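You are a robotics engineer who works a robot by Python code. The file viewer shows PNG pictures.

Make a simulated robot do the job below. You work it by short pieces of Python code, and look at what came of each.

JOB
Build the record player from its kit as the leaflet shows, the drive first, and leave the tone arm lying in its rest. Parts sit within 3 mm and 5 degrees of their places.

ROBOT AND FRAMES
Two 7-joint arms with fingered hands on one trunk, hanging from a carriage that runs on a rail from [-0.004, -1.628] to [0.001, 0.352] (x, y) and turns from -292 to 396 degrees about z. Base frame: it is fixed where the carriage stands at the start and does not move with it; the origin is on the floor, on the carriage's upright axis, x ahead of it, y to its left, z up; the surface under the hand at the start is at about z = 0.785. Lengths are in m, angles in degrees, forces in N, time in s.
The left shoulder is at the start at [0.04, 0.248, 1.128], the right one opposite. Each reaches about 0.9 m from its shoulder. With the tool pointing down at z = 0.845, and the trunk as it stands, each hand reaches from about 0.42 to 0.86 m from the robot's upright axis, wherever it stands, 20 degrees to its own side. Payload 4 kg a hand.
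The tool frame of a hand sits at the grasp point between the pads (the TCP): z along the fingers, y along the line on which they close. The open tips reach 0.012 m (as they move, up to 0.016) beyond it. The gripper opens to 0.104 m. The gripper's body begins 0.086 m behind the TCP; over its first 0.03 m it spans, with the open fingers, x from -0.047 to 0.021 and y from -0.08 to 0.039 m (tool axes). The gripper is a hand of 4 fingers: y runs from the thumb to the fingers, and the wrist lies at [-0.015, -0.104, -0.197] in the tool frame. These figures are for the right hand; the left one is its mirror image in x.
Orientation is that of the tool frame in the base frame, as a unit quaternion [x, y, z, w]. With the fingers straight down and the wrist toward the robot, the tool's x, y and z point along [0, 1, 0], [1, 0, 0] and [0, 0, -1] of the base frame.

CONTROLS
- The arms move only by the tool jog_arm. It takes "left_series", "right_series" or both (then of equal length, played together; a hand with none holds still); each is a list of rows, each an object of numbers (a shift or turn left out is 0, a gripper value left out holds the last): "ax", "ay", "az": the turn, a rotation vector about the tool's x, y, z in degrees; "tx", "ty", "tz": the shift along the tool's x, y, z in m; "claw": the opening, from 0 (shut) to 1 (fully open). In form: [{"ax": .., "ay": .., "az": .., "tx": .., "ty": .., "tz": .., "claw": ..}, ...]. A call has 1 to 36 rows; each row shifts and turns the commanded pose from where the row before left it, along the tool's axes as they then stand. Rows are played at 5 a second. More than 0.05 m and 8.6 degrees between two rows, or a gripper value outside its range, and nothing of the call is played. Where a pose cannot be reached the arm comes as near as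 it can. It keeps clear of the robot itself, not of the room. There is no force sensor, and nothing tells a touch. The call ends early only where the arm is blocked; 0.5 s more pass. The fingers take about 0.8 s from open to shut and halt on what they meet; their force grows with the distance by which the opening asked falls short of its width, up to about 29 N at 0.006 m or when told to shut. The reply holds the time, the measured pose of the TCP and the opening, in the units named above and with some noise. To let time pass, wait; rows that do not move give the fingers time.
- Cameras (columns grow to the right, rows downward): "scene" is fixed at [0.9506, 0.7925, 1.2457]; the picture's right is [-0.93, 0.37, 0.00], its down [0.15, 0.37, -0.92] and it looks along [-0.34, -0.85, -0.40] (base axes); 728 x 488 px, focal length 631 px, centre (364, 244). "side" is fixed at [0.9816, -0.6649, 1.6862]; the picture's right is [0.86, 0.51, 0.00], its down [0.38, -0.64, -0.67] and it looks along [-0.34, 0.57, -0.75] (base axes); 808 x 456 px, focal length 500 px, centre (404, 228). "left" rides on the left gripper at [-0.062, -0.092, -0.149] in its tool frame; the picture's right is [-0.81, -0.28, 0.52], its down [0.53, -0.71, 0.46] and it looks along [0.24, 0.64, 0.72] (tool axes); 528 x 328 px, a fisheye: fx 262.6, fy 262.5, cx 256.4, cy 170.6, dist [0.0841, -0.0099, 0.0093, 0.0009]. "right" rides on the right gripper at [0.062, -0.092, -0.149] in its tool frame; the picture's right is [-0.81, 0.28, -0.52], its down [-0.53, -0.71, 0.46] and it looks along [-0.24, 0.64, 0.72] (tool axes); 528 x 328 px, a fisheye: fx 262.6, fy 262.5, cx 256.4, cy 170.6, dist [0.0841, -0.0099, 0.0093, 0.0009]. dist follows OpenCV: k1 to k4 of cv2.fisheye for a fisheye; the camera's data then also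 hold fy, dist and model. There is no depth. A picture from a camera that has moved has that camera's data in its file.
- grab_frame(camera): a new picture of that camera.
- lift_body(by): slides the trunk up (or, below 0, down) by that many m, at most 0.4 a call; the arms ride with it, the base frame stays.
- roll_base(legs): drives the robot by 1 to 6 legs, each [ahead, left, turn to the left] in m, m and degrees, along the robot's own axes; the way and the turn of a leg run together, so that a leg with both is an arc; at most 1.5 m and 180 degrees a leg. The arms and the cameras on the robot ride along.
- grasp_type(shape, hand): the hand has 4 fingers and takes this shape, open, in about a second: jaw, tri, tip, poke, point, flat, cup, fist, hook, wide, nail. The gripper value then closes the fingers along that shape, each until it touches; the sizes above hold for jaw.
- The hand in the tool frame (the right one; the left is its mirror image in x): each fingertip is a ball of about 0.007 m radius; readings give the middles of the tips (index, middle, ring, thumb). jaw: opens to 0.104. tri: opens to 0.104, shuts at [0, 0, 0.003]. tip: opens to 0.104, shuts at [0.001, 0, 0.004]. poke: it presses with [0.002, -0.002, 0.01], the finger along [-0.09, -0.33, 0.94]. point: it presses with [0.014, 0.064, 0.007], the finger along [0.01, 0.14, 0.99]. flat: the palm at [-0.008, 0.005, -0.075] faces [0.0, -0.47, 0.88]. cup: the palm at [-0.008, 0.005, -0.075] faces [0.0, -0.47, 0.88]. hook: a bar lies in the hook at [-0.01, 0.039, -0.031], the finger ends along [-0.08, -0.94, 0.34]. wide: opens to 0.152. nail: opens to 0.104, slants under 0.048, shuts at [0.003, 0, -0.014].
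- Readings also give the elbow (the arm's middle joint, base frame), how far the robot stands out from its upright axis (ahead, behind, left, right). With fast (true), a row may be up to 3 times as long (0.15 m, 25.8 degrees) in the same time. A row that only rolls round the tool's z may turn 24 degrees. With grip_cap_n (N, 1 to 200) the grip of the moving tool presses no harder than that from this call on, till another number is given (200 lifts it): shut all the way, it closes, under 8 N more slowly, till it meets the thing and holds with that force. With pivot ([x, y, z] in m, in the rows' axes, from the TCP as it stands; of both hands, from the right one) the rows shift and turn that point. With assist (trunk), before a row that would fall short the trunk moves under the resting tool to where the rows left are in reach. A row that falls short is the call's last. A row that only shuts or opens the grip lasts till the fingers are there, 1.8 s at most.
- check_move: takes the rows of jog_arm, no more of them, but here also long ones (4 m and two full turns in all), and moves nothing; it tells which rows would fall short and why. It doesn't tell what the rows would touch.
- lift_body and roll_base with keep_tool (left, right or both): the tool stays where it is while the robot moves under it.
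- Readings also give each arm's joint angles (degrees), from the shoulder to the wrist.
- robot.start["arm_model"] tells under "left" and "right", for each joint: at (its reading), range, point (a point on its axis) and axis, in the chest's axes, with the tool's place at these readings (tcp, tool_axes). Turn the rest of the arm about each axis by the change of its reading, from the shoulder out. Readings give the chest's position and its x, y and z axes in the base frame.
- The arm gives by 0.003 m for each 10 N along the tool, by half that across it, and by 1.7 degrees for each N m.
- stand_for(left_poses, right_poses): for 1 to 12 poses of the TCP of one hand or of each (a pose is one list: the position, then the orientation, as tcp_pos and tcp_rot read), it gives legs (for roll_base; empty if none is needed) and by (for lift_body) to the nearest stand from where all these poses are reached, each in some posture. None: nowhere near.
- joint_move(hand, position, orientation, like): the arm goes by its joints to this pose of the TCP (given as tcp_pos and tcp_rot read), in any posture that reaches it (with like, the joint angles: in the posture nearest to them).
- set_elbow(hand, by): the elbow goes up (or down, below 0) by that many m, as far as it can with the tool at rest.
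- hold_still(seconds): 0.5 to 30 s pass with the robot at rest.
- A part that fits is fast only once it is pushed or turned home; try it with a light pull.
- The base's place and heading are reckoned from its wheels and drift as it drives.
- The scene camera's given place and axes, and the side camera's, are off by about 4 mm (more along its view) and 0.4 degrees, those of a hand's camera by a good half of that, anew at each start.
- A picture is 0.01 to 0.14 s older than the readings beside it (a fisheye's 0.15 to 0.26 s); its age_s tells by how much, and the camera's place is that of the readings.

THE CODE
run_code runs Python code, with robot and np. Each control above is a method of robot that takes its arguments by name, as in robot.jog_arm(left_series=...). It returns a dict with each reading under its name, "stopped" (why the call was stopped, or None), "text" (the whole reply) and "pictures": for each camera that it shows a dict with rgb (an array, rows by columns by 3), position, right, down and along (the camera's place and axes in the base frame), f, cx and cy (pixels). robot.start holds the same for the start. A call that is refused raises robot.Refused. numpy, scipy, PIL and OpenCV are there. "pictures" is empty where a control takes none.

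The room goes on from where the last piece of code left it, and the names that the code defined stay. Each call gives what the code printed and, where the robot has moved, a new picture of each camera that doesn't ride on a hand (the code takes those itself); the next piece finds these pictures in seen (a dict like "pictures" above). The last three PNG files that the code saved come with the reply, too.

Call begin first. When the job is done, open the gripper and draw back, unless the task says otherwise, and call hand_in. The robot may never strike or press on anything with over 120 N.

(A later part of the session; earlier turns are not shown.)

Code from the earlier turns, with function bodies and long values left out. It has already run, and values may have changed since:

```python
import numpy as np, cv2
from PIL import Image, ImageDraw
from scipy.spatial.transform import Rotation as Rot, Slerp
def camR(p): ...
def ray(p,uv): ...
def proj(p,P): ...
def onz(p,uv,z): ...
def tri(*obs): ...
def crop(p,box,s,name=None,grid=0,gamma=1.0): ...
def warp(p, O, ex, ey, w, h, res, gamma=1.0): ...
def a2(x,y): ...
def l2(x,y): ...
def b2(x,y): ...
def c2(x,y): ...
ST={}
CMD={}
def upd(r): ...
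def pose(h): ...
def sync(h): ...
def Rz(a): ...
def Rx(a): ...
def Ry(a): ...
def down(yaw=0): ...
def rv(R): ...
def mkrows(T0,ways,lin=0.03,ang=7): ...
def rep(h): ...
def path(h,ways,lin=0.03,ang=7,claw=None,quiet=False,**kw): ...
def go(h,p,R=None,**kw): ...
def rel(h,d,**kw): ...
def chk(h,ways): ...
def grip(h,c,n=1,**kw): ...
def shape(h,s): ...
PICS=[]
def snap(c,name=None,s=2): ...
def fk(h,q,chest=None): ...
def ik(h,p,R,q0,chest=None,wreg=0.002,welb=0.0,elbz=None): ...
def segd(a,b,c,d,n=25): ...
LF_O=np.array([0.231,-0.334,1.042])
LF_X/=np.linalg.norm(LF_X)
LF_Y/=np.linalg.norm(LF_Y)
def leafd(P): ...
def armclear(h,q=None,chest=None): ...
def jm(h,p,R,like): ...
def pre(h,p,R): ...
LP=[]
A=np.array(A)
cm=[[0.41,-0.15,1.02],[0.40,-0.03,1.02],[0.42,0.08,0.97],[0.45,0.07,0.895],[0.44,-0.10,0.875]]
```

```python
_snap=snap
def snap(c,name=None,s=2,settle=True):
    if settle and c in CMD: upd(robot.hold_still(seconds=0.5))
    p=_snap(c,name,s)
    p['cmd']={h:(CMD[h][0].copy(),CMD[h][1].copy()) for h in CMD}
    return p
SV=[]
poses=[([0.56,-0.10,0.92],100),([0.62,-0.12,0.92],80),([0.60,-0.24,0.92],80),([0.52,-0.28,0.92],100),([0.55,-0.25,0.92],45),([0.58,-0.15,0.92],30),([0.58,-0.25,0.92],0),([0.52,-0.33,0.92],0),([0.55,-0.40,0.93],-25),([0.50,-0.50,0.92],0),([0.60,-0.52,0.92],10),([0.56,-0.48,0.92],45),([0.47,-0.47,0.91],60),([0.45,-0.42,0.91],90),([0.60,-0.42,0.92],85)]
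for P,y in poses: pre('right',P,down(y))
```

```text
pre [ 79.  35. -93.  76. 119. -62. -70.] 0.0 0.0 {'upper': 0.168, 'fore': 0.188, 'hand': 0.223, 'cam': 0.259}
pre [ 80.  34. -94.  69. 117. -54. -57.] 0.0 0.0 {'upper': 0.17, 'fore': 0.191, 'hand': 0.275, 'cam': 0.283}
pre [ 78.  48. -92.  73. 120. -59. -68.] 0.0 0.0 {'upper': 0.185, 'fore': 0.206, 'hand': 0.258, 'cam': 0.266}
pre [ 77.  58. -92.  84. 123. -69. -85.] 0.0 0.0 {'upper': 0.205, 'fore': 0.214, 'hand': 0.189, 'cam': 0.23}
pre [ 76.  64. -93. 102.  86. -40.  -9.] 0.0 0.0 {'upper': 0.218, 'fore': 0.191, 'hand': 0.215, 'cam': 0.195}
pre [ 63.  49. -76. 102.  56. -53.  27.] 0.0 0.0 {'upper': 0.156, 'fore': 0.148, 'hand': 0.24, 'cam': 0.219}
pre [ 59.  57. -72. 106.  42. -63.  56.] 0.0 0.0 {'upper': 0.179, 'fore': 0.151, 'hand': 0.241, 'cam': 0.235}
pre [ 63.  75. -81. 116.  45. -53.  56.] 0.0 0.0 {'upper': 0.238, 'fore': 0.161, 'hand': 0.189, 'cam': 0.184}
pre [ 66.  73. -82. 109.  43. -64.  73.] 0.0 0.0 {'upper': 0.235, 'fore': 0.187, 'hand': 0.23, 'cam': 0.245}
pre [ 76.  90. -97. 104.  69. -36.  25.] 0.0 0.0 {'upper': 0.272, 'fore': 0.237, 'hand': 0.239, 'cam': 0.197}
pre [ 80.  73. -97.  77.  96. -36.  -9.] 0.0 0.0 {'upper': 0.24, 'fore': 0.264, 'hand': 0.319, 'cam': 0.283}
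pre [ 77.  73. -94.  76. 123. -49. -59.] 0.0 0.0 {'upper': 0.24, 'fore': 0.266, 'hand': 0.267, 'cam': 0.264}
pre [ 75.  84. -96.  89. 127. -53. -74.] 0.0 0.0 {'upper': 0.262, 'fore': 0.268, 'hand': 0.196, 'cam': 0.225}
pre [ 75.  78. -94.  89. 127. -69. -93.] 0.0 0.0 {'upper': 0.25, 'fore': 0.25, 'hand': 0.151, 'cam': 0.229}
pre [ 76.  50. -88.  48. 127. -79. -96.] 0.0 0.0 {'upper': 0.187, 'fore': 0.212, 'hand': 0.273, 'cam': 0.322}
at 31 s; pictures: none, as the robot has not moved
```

```python
def mont(ims,name,cols=2):
    w=max(i.width for i in ims); h=max(i.height for i in ims); rows=(len(ims)+cols-1)//cols
    M=Image.new('RGB',(w*cols,h*rows))
    for k,i in enumerate(ims): M.paste(i,((k%cols)*w,(k//cols)*h))
    M.save(name)
def thumb(p,box=(0,0,340,328),s=1.5,g=0.8):
    im=crop(p,box,s,gamma=g); ImageDraw.Draw(im).text((3,3),str(p.get('id')),fill=(255,255,0)); return im
for P,y in poses:
    go('right',P,down(y),quiet=True); c=armclear('right'); SV.append(snap('right')); print(SV[-1]['id'],ST['right_elbow'],min(c.values()),ST['chest position'][2])
    if min(c.values())<0.12: break
mont([thumb(p) for p in SV[:6]],'a.png',3); mont([thumb(p) for p in SV[6:12]],'b.png',3); mont([thumb(p) for p in SV[12:]],'c.png',3)
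```

```text
38 [0.3175, -0.4098, 1.1933] 0.169 1.2503
39 [0.3236, -0.4026, 1.1982] 0.17 1.2487
40 [0.2744, -0.4677, 1.2017] 0.187 1.2489
41 [0.2356, -0.5082, 1.2041] 0.189 1.2483
42 [0.2072, -0.5283, 1.223] 0.195 1.2477
43 [0.2767, -0.4704, 1.2237] 0.194 1.2485
44 [0.239, -0.5072, 1.2111] 0.183 1.2485
45 [0.1526, -0.552, 1.2245] 0.167 1.2485
46 [0.1612, -0.5484, 1.2269] 0.194 1.248
47 [0.0698, -0.5739, 1.2336] 0.197 1.248
48 [0.1622, -0.5501, 1.2243] 0.242 1.25
49 [0.1604, -0.5497, 1.2161] 0.239 1.25
50 [0.0994, -0.568, 1.2261] 0.195 1.25
51 [0.1307, -0.5593, 1.2211] 0.15 1.2479
52 [0.2646, -0.4783, 1.1949] 0.189 1.2517
at 59 s; pictures: scene, side, a.png, b.png, c.png
```

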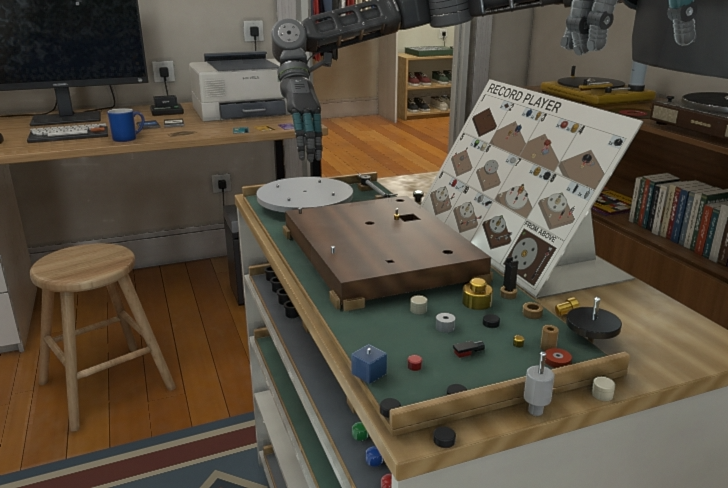

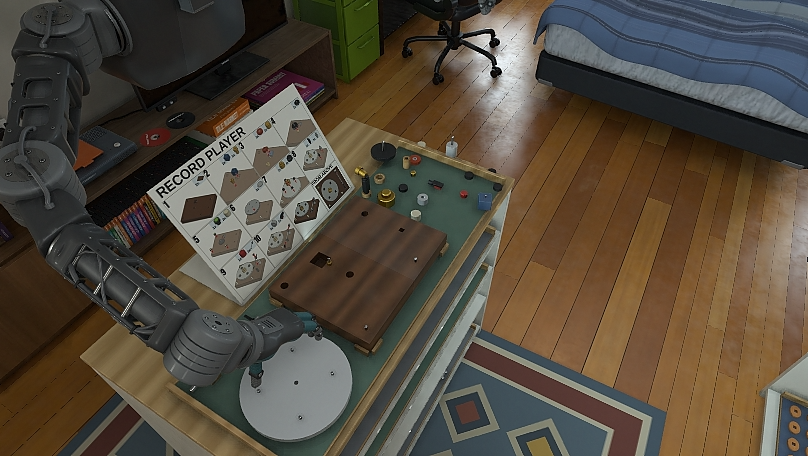

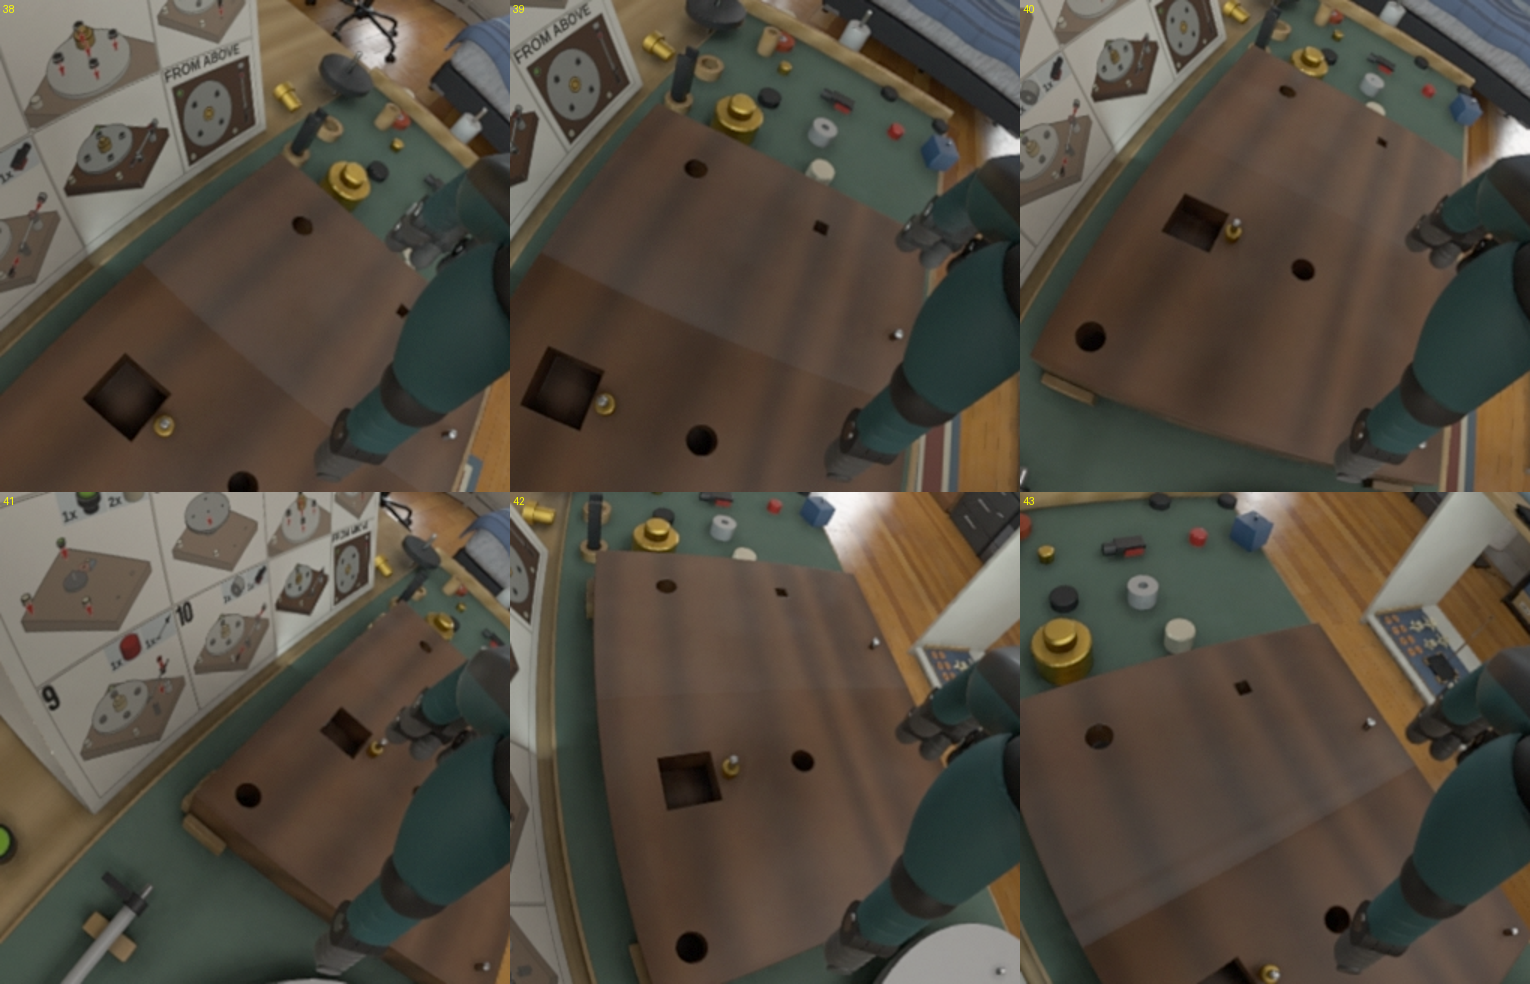

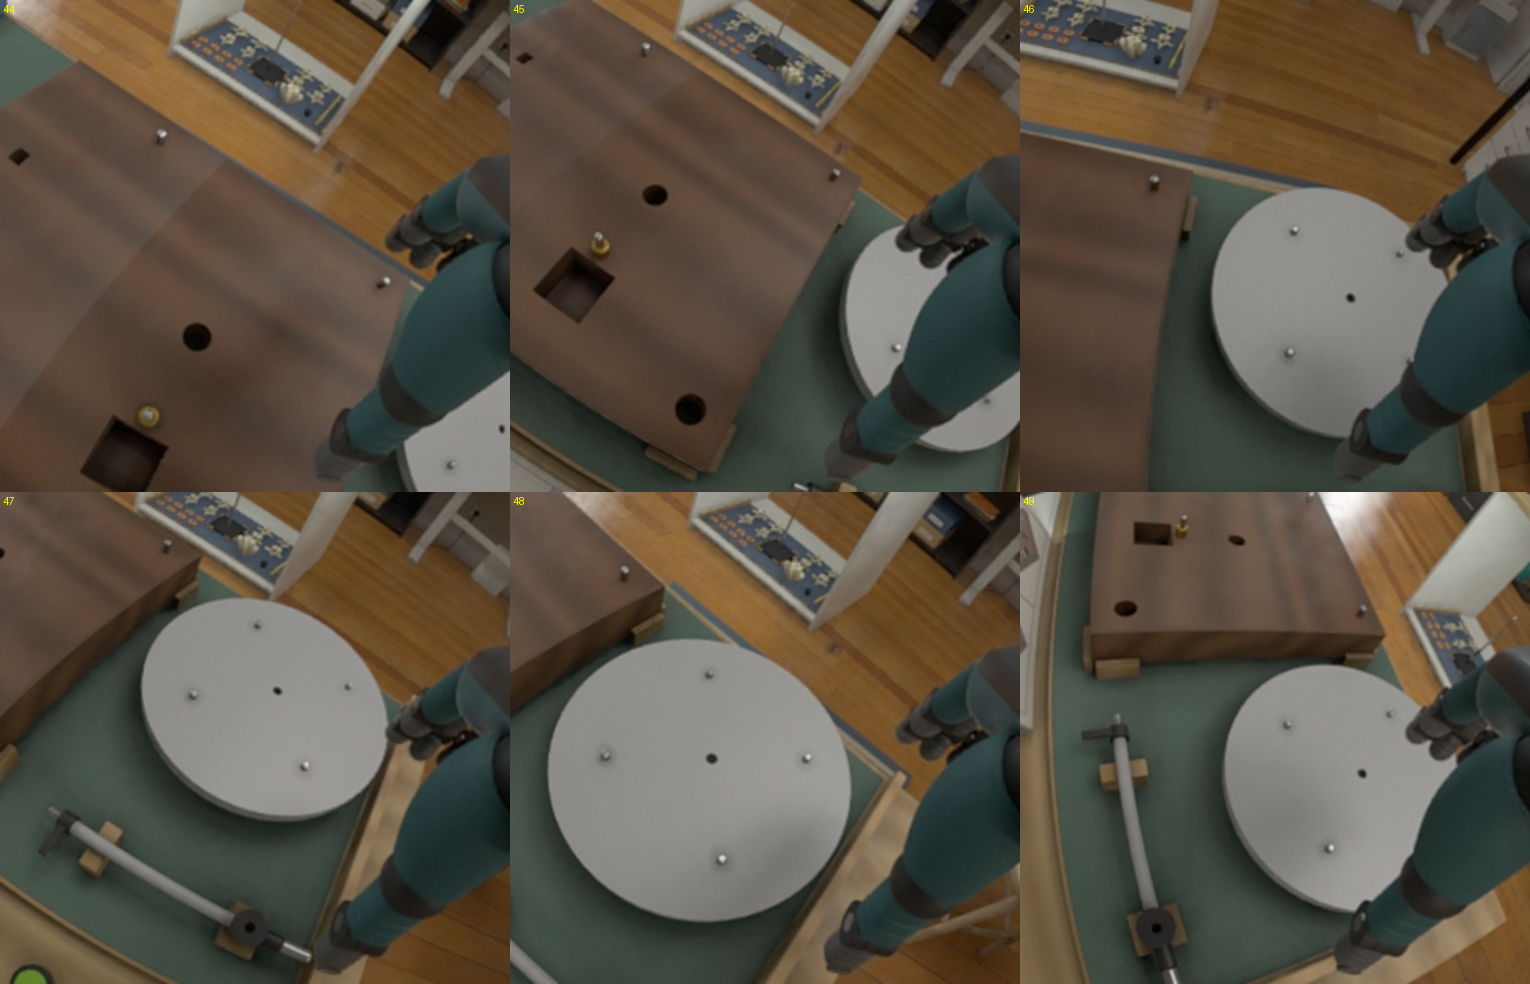

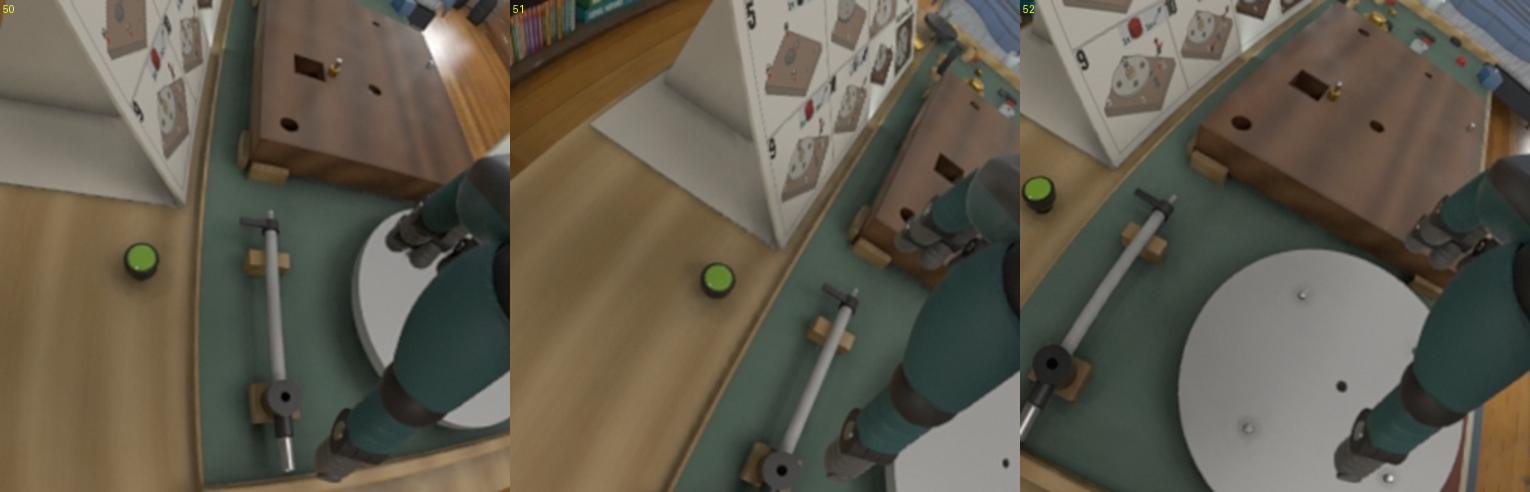

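```python
go('right',[0.50,-0.48,1.05],down(45))
jm('left',[0.55,0.33,1.12],down(0),[80,60,-70,110,60,-70,50])
r=upd(robot.set_elbow(hand='left',by=0.04)); rep('left')
posesL=[([0.66,0.30,0.92],0),([0.60,0.22,0.92],0),([0.54,0.33,0.92],-10),([0.52,0.22,0.92],0),([0.55,0.26,0.92],-50),([0.48,0.26,0.92],-70),([0.62,0.28,0.92],-70),([0.68,0.20,0.92],-60),([0.58,0.14,0.92],-80),([0.50,0.14,0.92],-70),([0.58,0.08,0.92],-30),([0.62,0.0,0.93],-45),([0.60,-0.10,0.93],-60),([0.56,-0.06,0.93],-20),([0.52,-0.1,0.93],-80)]
for P,y in posesL: pre('left',P,down(y))
```

```text
right p [ 0.4997 -0.4778  1.0514] err mm [-0.3  2.2  1.4] rot [-0.2 -0.2 -0. ] w 0.1038 elb [0.0819, -0.5701, 1.2471] J [84.2, 87.8, -84.1, 94.3, 114.6, -61.7, -44.8] chz 1.2483
None
left p [0.5507 0.3306 1.1199] err mm [ 0.7  0.6 -0.1] rot [ 0.2  0.1 -0.1] w 0.1037 elb [0.1675, 0.5468, 1.2345] J [78.5, 71.5, -65.9, 113.5, 67.6, -75.6, 41.5] chz 1.2474
left p [0.5509 0.3307 1.1199] err mm [ 0.9  0.7 -0.1] rot [ 0.2  0.  -0.1] w 0.1037 elb [0.1611, 0.552, 1.2661] J [98.2, 73.0, -88.6, 113.6, 71.1, -69.9, 43.6] chz 1.2494
pre [ 80.  52. -96.  86.  57. -48.  49.] 0.0 0.0 {'upper': 0.323, 'fore': 0.375, 'hand': 0.374, 'cam': 0.338}
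pre [ 78.  52. -96. 102.  46. -57.  66.] 0.0 0.0 {'upper': 0.322, 'fore': 0.302, 'hand': 0.288, 'cam': 0.261}
pre [  80.   73. -100.  111.   55.  -43.   43.] 0.0 0.0 {'upper': 0.325, 'fore': 0.349, 'hand': 0.316, 'cam': 0.274}
pre [ 77.  61. -97. 119.  39. -62.  73.] 0.0 0.0 {'upper': 0.325, 'fore': 0.244, 'hand': 0.228, 'cam': 0.195}
pre [ 74.  64. -90. 100.  93. -41. -20.] 0.0 0.0 {'upper': 0.325, 'fore': 0.369, 'hand': 0.273, 'cam': 0.281}
pre [ 71.  71. -88. 107. 106. -47. -46.] 0.0 0.0 {'upper': 0.325, 'fore': 0.359, 'hand': 0.229, 'cam': 0.279}
pre [ 66.  49. -72.  70. 107. -62. -60.] 0.0 0.0 {'upper': 0.316, 'fore': 0.393, 'hand': 0.334, 'cam': 0.373}
pre [ 69.  35. -74.  60.  99. -56. -46.] 0.0 0.0 {'upper': 0.294, 'fore': 0.346, 'hand': 0.345, 'cam': 0.352}
pre [ 68.  42. -77.  82. 102. -59. -50.] 0.0 0.0 {'upper': 0.306, 'fore': 0.335, 'hand': 0.245, 'cam': 0.279}
pre [ 73.  55. -89. 106.  92. -45. -25.] 0.0 0.0 {'upper': 0.323, 'fore': 0.293, 'hand': 0.177, 'cam': 0.203}
pre [ 79.  39. -96.  99.  55. -48.  43.] 0.0 0.0 {'upper': 0.308, 'fore': 0.266, 'hand': 0.239, 'cam': 0.218}
pre [ 79.  25. -93.  81.  71. -45.  17.] 0.0 0.0 {'upper': 0.281, 'fore': 0.278, 'hand': 0.279, 'cam': 0.259}
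pre [ 77.  11. -90.  70.  79. -46.  -1.] 0.0 0.0 {'upper': 0.241, 'fore': 0.243, 'hand': 0.262, 'cam': 0.25}
pre [ 79.  18. -96.  92.  45. -63.  67.] 0.0 0.0 {'upper': 0.263, 'fore': 0.219, 'hand': 0.228, 'cam': 0.209}
pre [ 74.  17. -88.  83.  86. -50. -18.] 0.0 0.0 {'upper': 0.251, 'fore': 0.233, 'hand': 0.193, 'cam': 0.2}
at 63 s; pictures: scene, side
```

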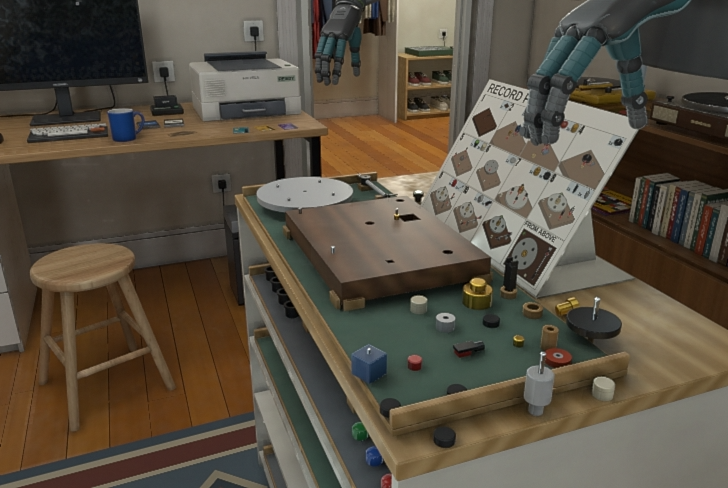

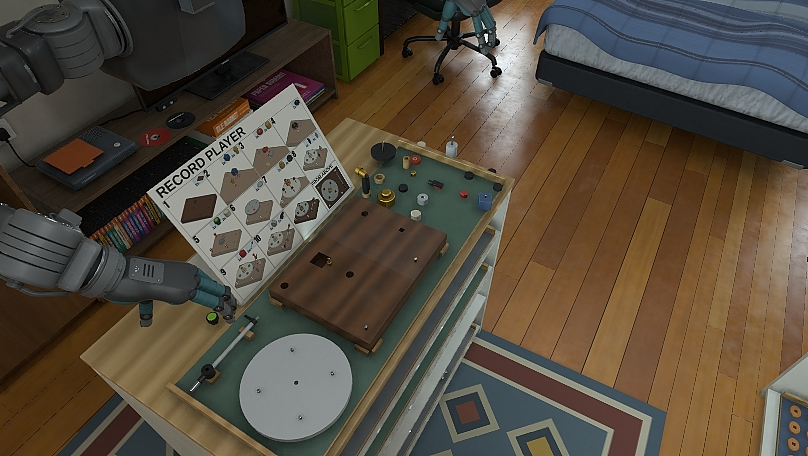

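```python
SL=[]
for P,y in posesL:
    go('left',P,down(y),quiet=True); c=armclear('left'); SL.append(snap('left')); print(SL[-1]['id'],ST['left_elbow'],min(c.values()),ST['chest position'][2])
    if min(c.values())<0.12: break
B=(188,0,528,328)
mont([thumb(p,B) for p in SL[:6]],'a.png',3); mont([thumb(p,B) for p in SL[6:12]],'b.png',3); mont([thumb(p,B) for p in SL[12:]],'c.png',3)
```

```text
53 [0.261, 0.4827, 1.2164] 0.323 1.2492
54 [0.263, 0.4801, 1.21] 0.26 1.2476
55 [0.1632, 0.5493, 1.2248] 0.273 1.2494
56 [0.2231, 0.5144, 1.2139] 0.196 1.2486
57 [0.2069, 0.5245, 1.2251] 0.273 1.2494
58 [0.1714, 0.5438, 1.2207] 0.23 1.2494
59 [0.2707, 0.4748, 1.2095] 0.321 1.2492
60 [0.3172, 0.4134, 1.2026] 0.305 1.2492
61 [0.2989, 0.444, 1.2125] 0.245 1.2468
62 [0.2579, 0.4903, 1.2371] 0.175 1.2499
63 [0.3144, 0.4255, 1.2338] 0.216 1.2499
64 [0.3475, 0.3502, 1.2293] 0.26 1.2494
65 [0.3637, 0.2761, 1.2166] 0.251 1.2493
66 [0.3604, 0.3065, 1.2449] 0.208 1.248
67 [0.3575, 0.3075, 1.2205] 0.191 1.2516
at 93 s; pictures: scene, side, a.png, b.png, c.png
```

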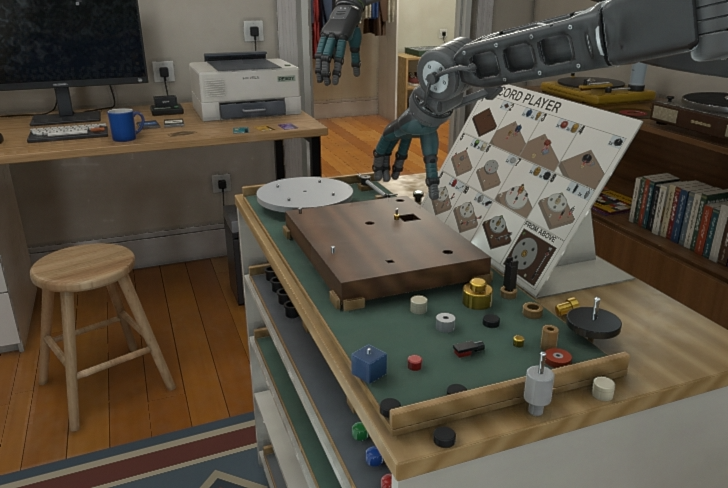

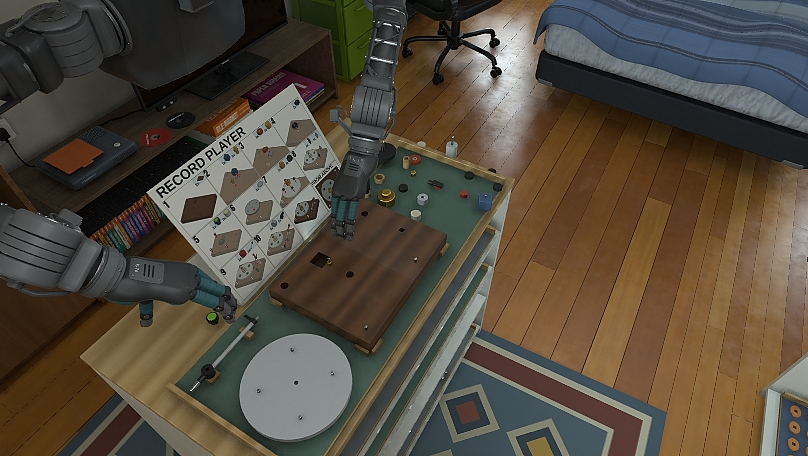

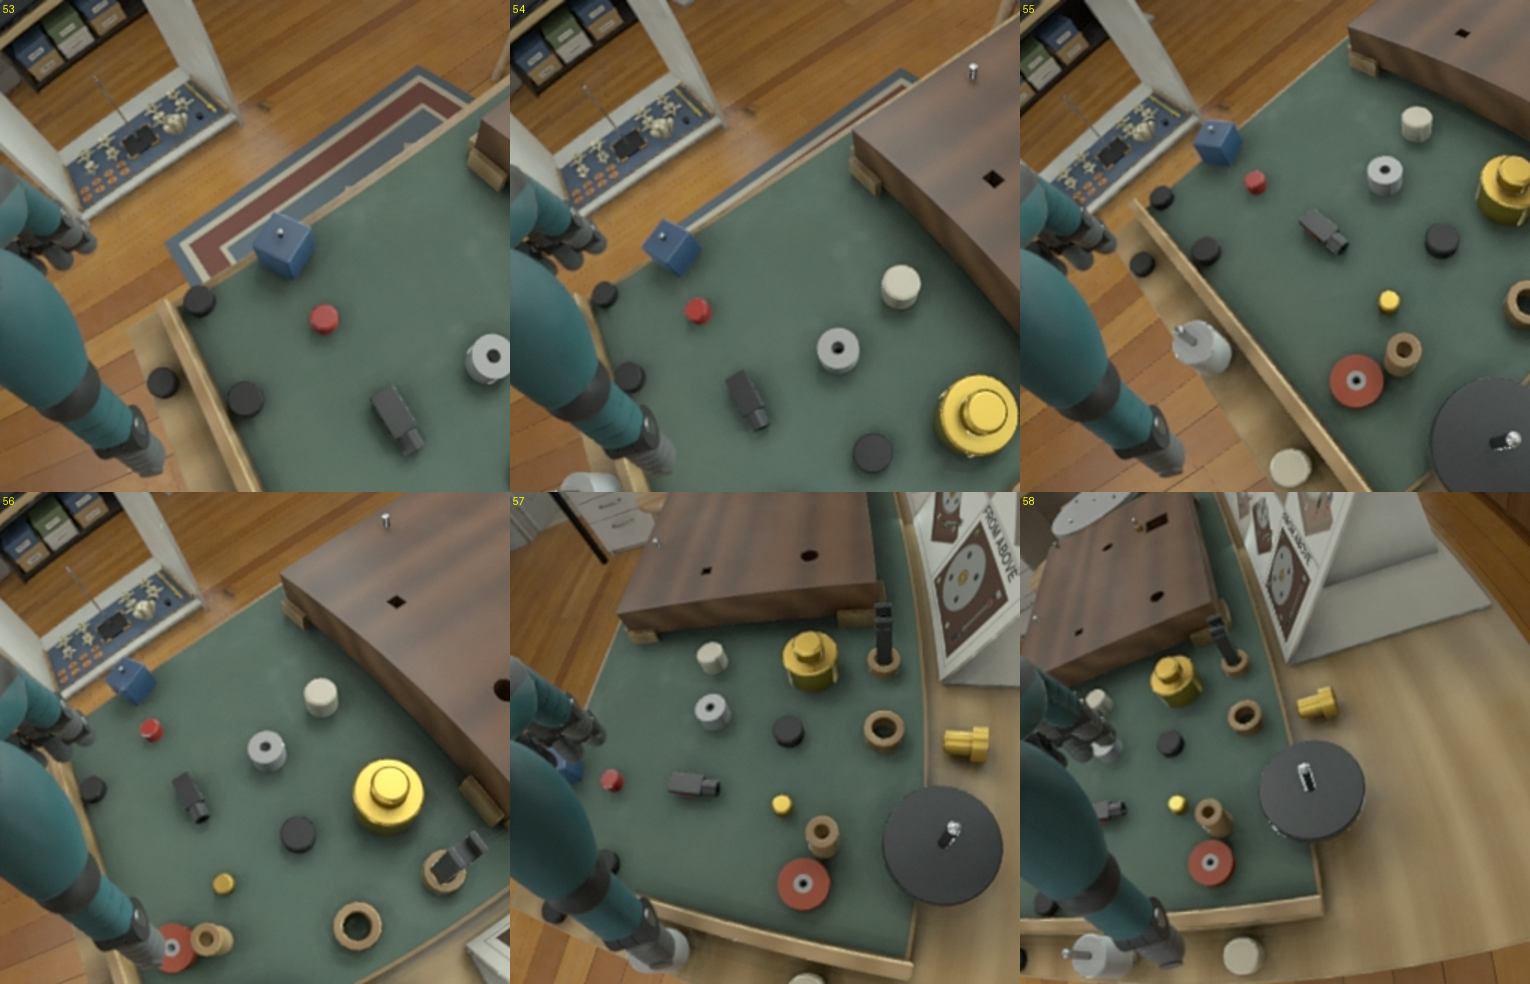

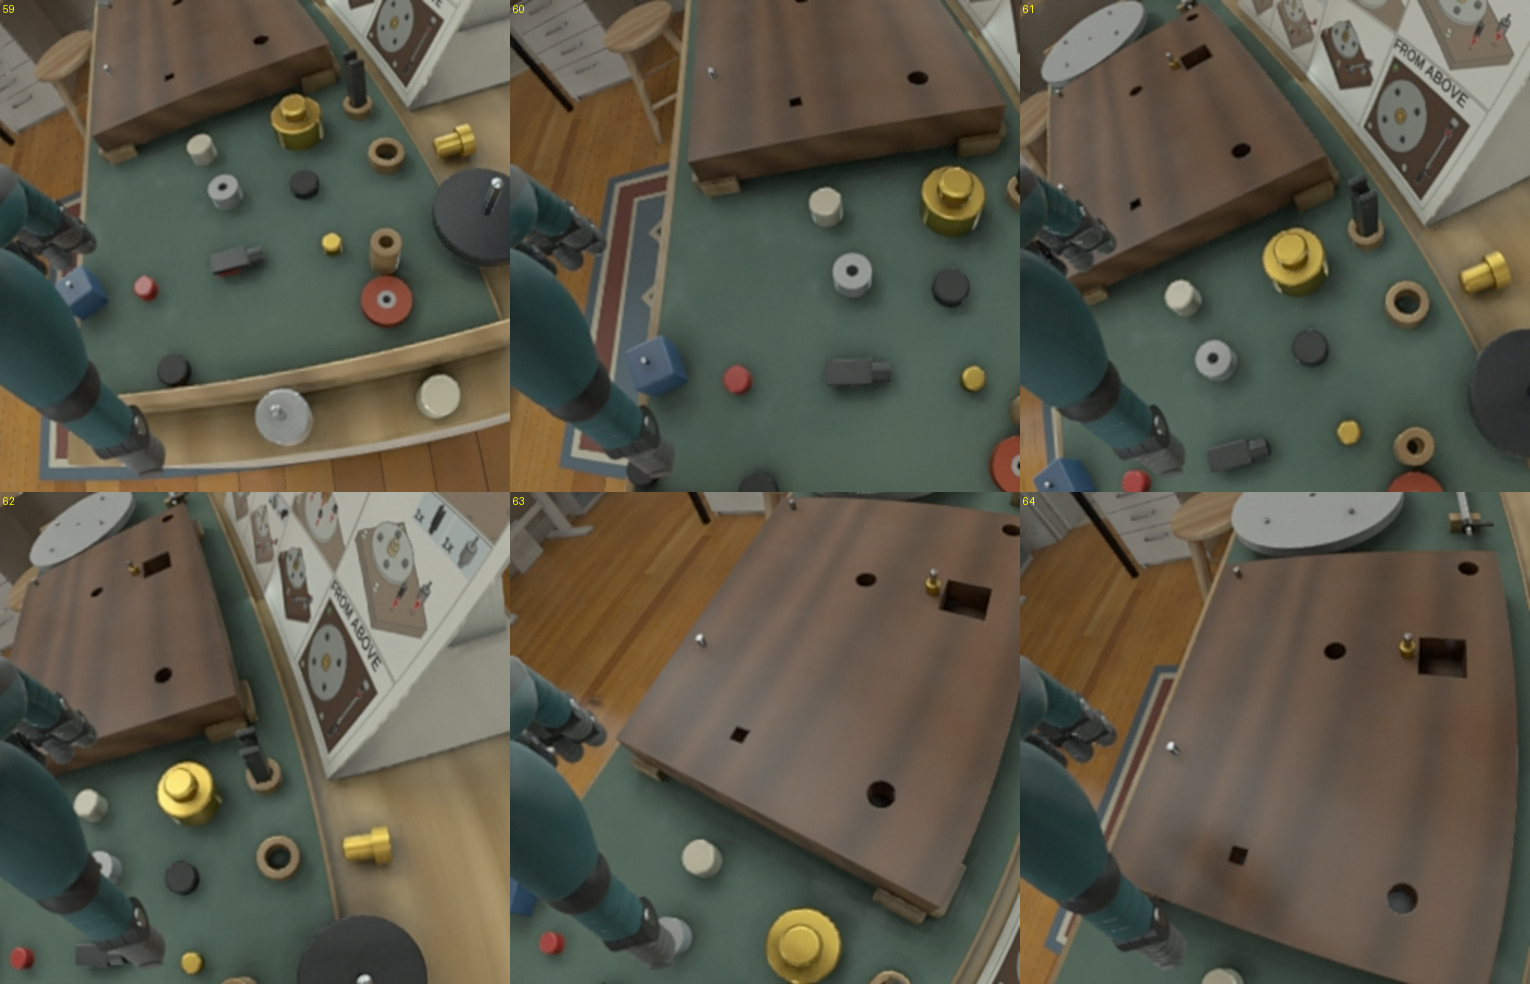

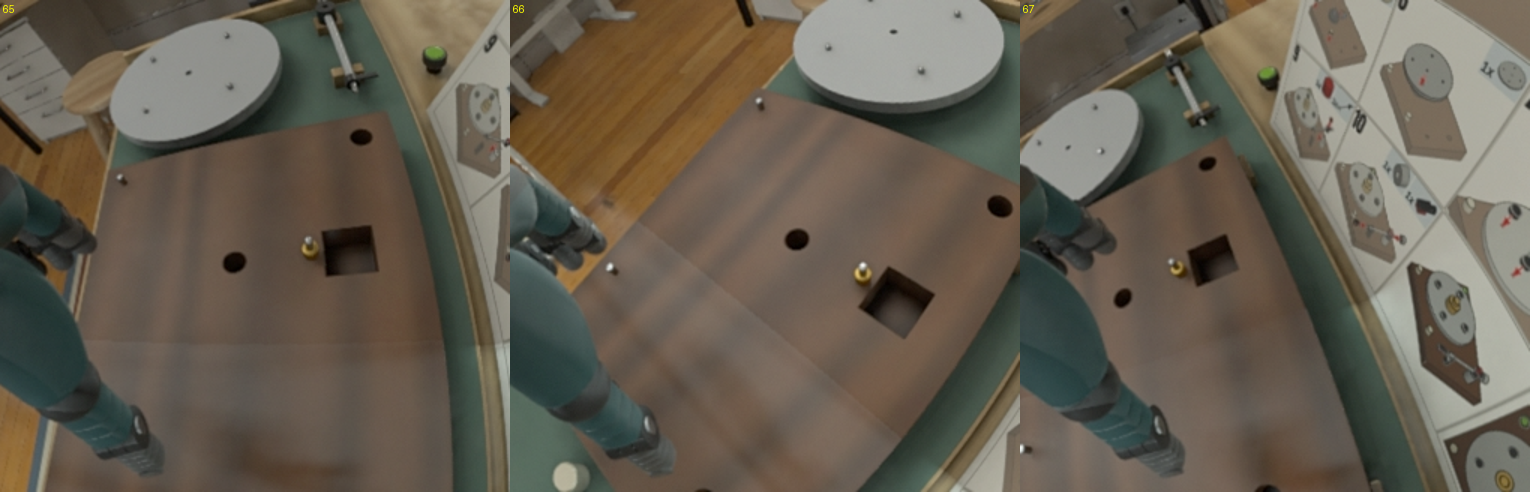

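```python
def tilt(yaw,about_x=0,about_y=0):
    return down(yaw)@Rx(about_x)@Ry(about_y)
for P,R in [([0.58,-0.08,0.92],tilt(-50,20,0)),([0.58,-0.08,0.92],tilt(-50,-25,0)),([0.56,-0.10,0.92],tilt(-50,0,22)),([0.58,-0.06,0.92],tilt(-50,0,-22))]:
    s=pre('left',P,R)
    if s[1]<0.001 and min(armclear('left',s[0]).values())>0.12:
        go('left',P,R,quiet=True); SL.append(snap('left'))
go('left',[0.55,0.28,1.0],down(-45))
go('right',[0.58,-0.25,0.95],down(50))
for P,R in [([0.60,-0.20,0.92],tilt(50,20,0)),([0.60,-0.20,0.92],tilt(50,-25,0)),([0.60,-0.20,0.92],tilt(50,0,22)),([0.58,-0.18,0.92],tilt(50,0,-22))]:
    s=pre('right',P,R)
    if s[1]<0.001 and min(armclear('right',s[0]).values())>0.12:
        go('right',P,R,quiet=True); SV.append(snap('right'))
go('right',[0.55,-0.40,1.0],down(45))
mont([thumb(p,B,1.1) for p in SL[15:]]+[thumb(p,s=1.1) for p in SV[15:]],'a.png',4)
```

```text
pre [  90.    0. -110.   59.   98.  -56.    8.] 0.0 0.0 {'upper': 0.247, 'fore': 0.26, 'hand': 0.24, 'cam': 0.265}
pre [ 57.  27. -78.  92.  35. -28.  29.] 0.0 0.0 {'upper': 0.26, 'fore': 0.188, 'hand': 0.218, 'cam': 0.165}
pre [  84.    9. -105.   88.   42.  -56.   42.] 0.0 0.0 {'upper': 0.252, 'fore': 0.208, 'hand': 0.219, 'cam': 0.154}
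pre [ 67.  19. -78.  70.  91. -49.  -2.] 0.0 0.0 {'upper': 0.248, 'fore': 0.25, 'hand': 0.24, 'cam': 0.268}
left p [0.5502 0.2783 0.9992] err mm [ 0.2 -1.7 -0.8] rot [-0.2  0.2  0. ] w 0.1037 elb [0.1866, 0.54, 1.2359] J [84.7, 68.9, -91.9, 103.9, 94.9, -47.6, -13.3] chz 1.2504
right p [ 0.5799 -0.2489  0.9497] err mm [-0.1  1.1 -0.3] rot [-0.1  0.1  0. ] w 0.1038 elb [0.2243, -0.5134, 1.2115] J [76.7, 59.8, -88.9, 94.2, 95.2, -45.0, -21.2] chz 1.2549
pre [ 82.  39. -96.  78.  89. -62. -12.] 0.0 0.0 {'upper': 0.189, 'fore': 0.21, 'hand': 0.258, 'cam': 0.283}
pre [ 51.  59. -70.  94. 111. -22. -46.] 0.0 0.0 {'upper': 0.181, 'fore': 0.154, 'hand': 0.237, 'cam': 0.184}
pre [ 70.  46. -82.  71. 117. -57. -32.] 0.0 0.0 {'upper': 0.161, 'fore': 0.179, 'hand': 0.258, 'cam': 0.287}
pre [ 61.  52. -77. 107.  44. -50.   7.] 0.0 0.0 {'upper': 0.166, 'fore': 0.14, 'hand': 0.237, 'cam': 0.172}
right p [ 0.5508 -0.3989  1.0001] err mm [0.8 1.1 0.1] rot [-0.1 -0.1  0.3] w 0.1038 elb [0.1442, -0.5581, 1.2365] J [84.2, 76.6, -90.9, 93.4, 109.4, -52.0, -36.6] chz 1.2502
at 117 s; pictures: scene, side, a.png
```

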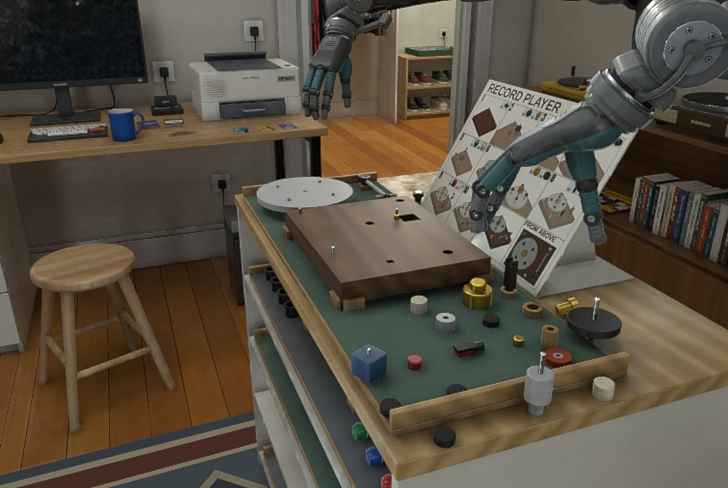

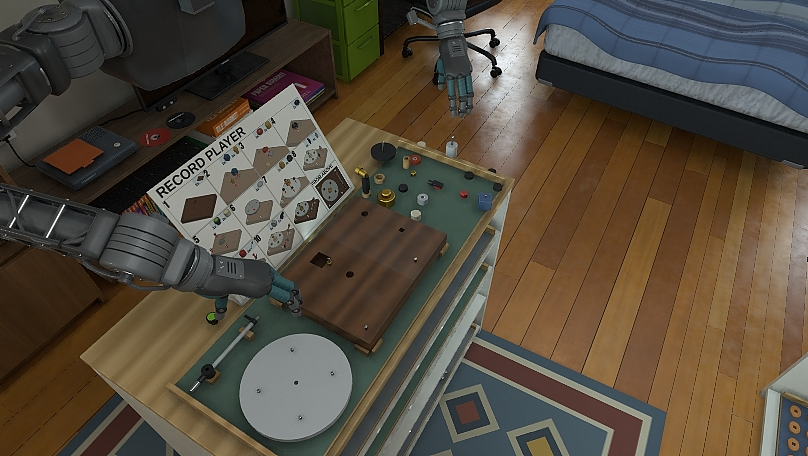

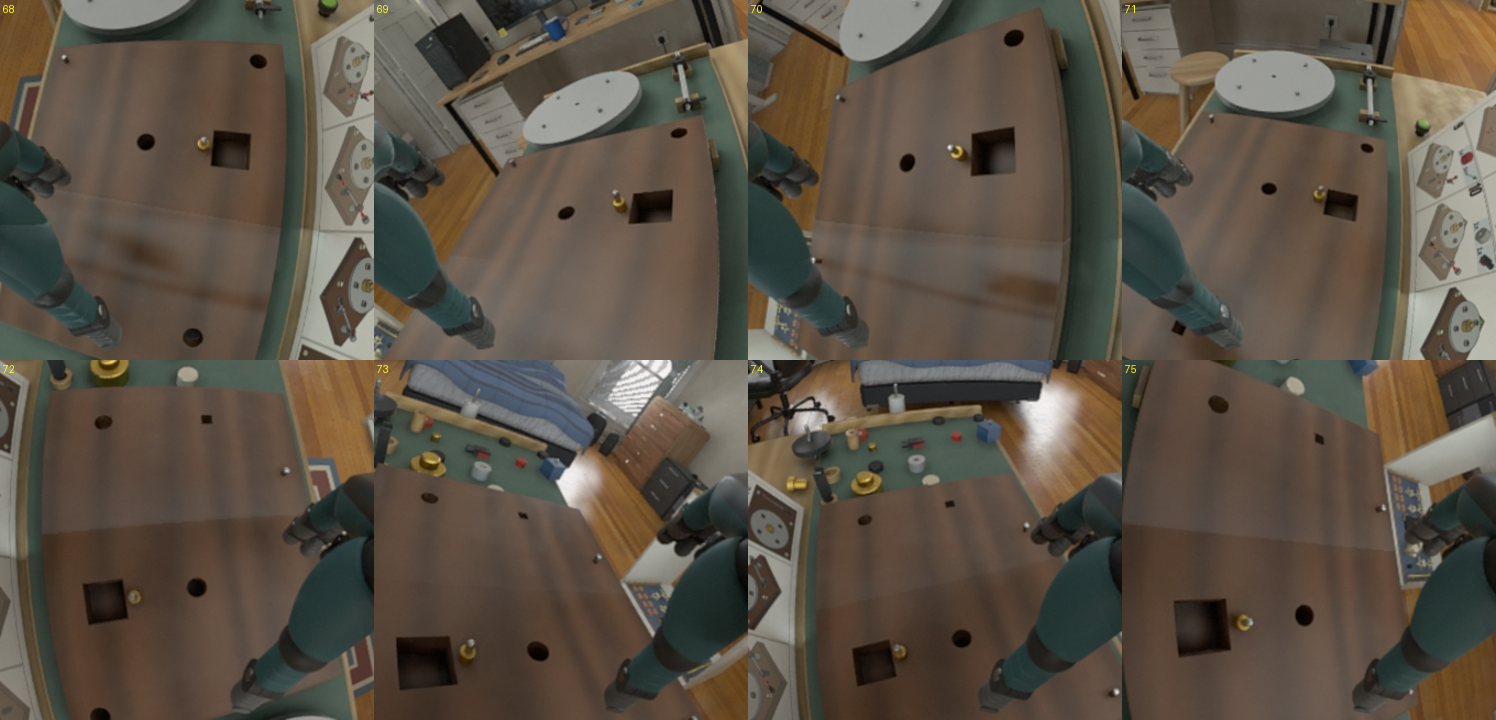

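```python
lib4=r'''
from scipy.ndimage import map_coordinates, gaussian_filter
HE={}
def cam(p):
    q=dict(p); c=p['cam']
    if c in('left','right'):
        cp,cR=p['cmd'][c]; t,Rh=HE[c]
        if 'dpose' in p:
            d=p['dpose']; cp=cp+d[:3]; cR=Rot.from_rotvec(d[3:]).as_matrix()@cR
        pos=cp+cR@t; R=cR@Rh
    elif c in HE: pos,R=HE[c]
    else: return q
    q['position']=pos; q['right'],q['down'],q['along']=R.T
    return q
def top(p,c,z,half=0.03,res=0.0002,gamma=0.8,grid=0.01,name=None):
    # top view: +x up, +y left
    hx,hy=(half,half) if np.isscalar(half) else half
    O=np.array([c[0]+hx,c[1]+hy,z])
    im=Image.fromarray(warp(cam(p),O,[0,-1,0],[-1,0,0],2*hy,2*hx,res,gamma)); d=ImageDraw.Draw(im)
    if grid:
        xs=np.arange(np.ceil((c[0]-hx)/grid),(c[0]+hx)/grid)*grid; ys=np.arange(np.ceil((c[1]-hy)/grid),(c[1]+hy)/grid)*grid
        for x in xs:
            Y=(O[0]-x)/res; d.text((1,Y-5),'%.0f'%(x*1000),fill=(255,255,0))
            for y in ys:
                X=(O[1]-y)/res; d.line([X-2,Y,X+2,Y],fill=(255,255,0)); d.line([X,Y-2,X,Y+2],fill=(255,255,0))
        for y in ys: d.text(((O[1]-y)/res-10,im.height-12),'%.0f'%(y*1000),fill=(255,255,0))
    d.text((im.width-25,2),str(p.get('id')),fill=(0,255,255))
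    if name: im.save(name)
    return im
'''
open('lib4.py','w').write(lib4); exec(lib4)
for h,S in(('left',SL),('right',SV)):
    t=np.mean([p['cmd'][h][1].T@(p['position']-p['cmd'][h][0]) for p in S],0)
    Rs=Rot.from_matrix([p['cmd'][h][1].T@camR(p) for p in S]); HE[h]=(t,Rs.mean().as_matrix()); print(h,t,HE[h][1].T)
    print(np.round([p['cmd'][h][1].T@(p['position']-p['cmd'][h][0])-t for p in S],4).std(0))
HE0=dict(HE)
P=PICS
S0=snap('scene'); D0=snap('side')
mont([top(P[i],(0.555,-0.135),0.831,(0.14,0.18),0.0005,grid=0.02) for i in(40,64,72,68)],'a.png',2)
mont([top(P[i],(0.55,0.19),0.80,(0.21,0.16),0.0005,grid=0.02) for i in(57,59)],'b.png',2)
mont([top(P[i],(0.53,-0.44),0.815,(0.22,0.15),0.0005,grid=0.02) for i in(47,49)],'c.png',2)
```

```text
left [-0.0628 -0.0912 -0.1484] [[-0.8103 -0.2749  0.5175]
 [ 0.533  -0.7127  0.456 ]
 [ 0.2435  0.6453  0.724 ]]
[0.0009 0.001  0.0006]
right [ 0.0619 -0.0912 -0.1487] [[-0.8103  0.276  -0.517 ]
 [-0.5333 -0.7131  0.4551]
 [-0.2431  0.6445  0.7249]]
[0.001  0.0006 0.0008]
at 117 s; pictures: a.png, b.png, c.png
```

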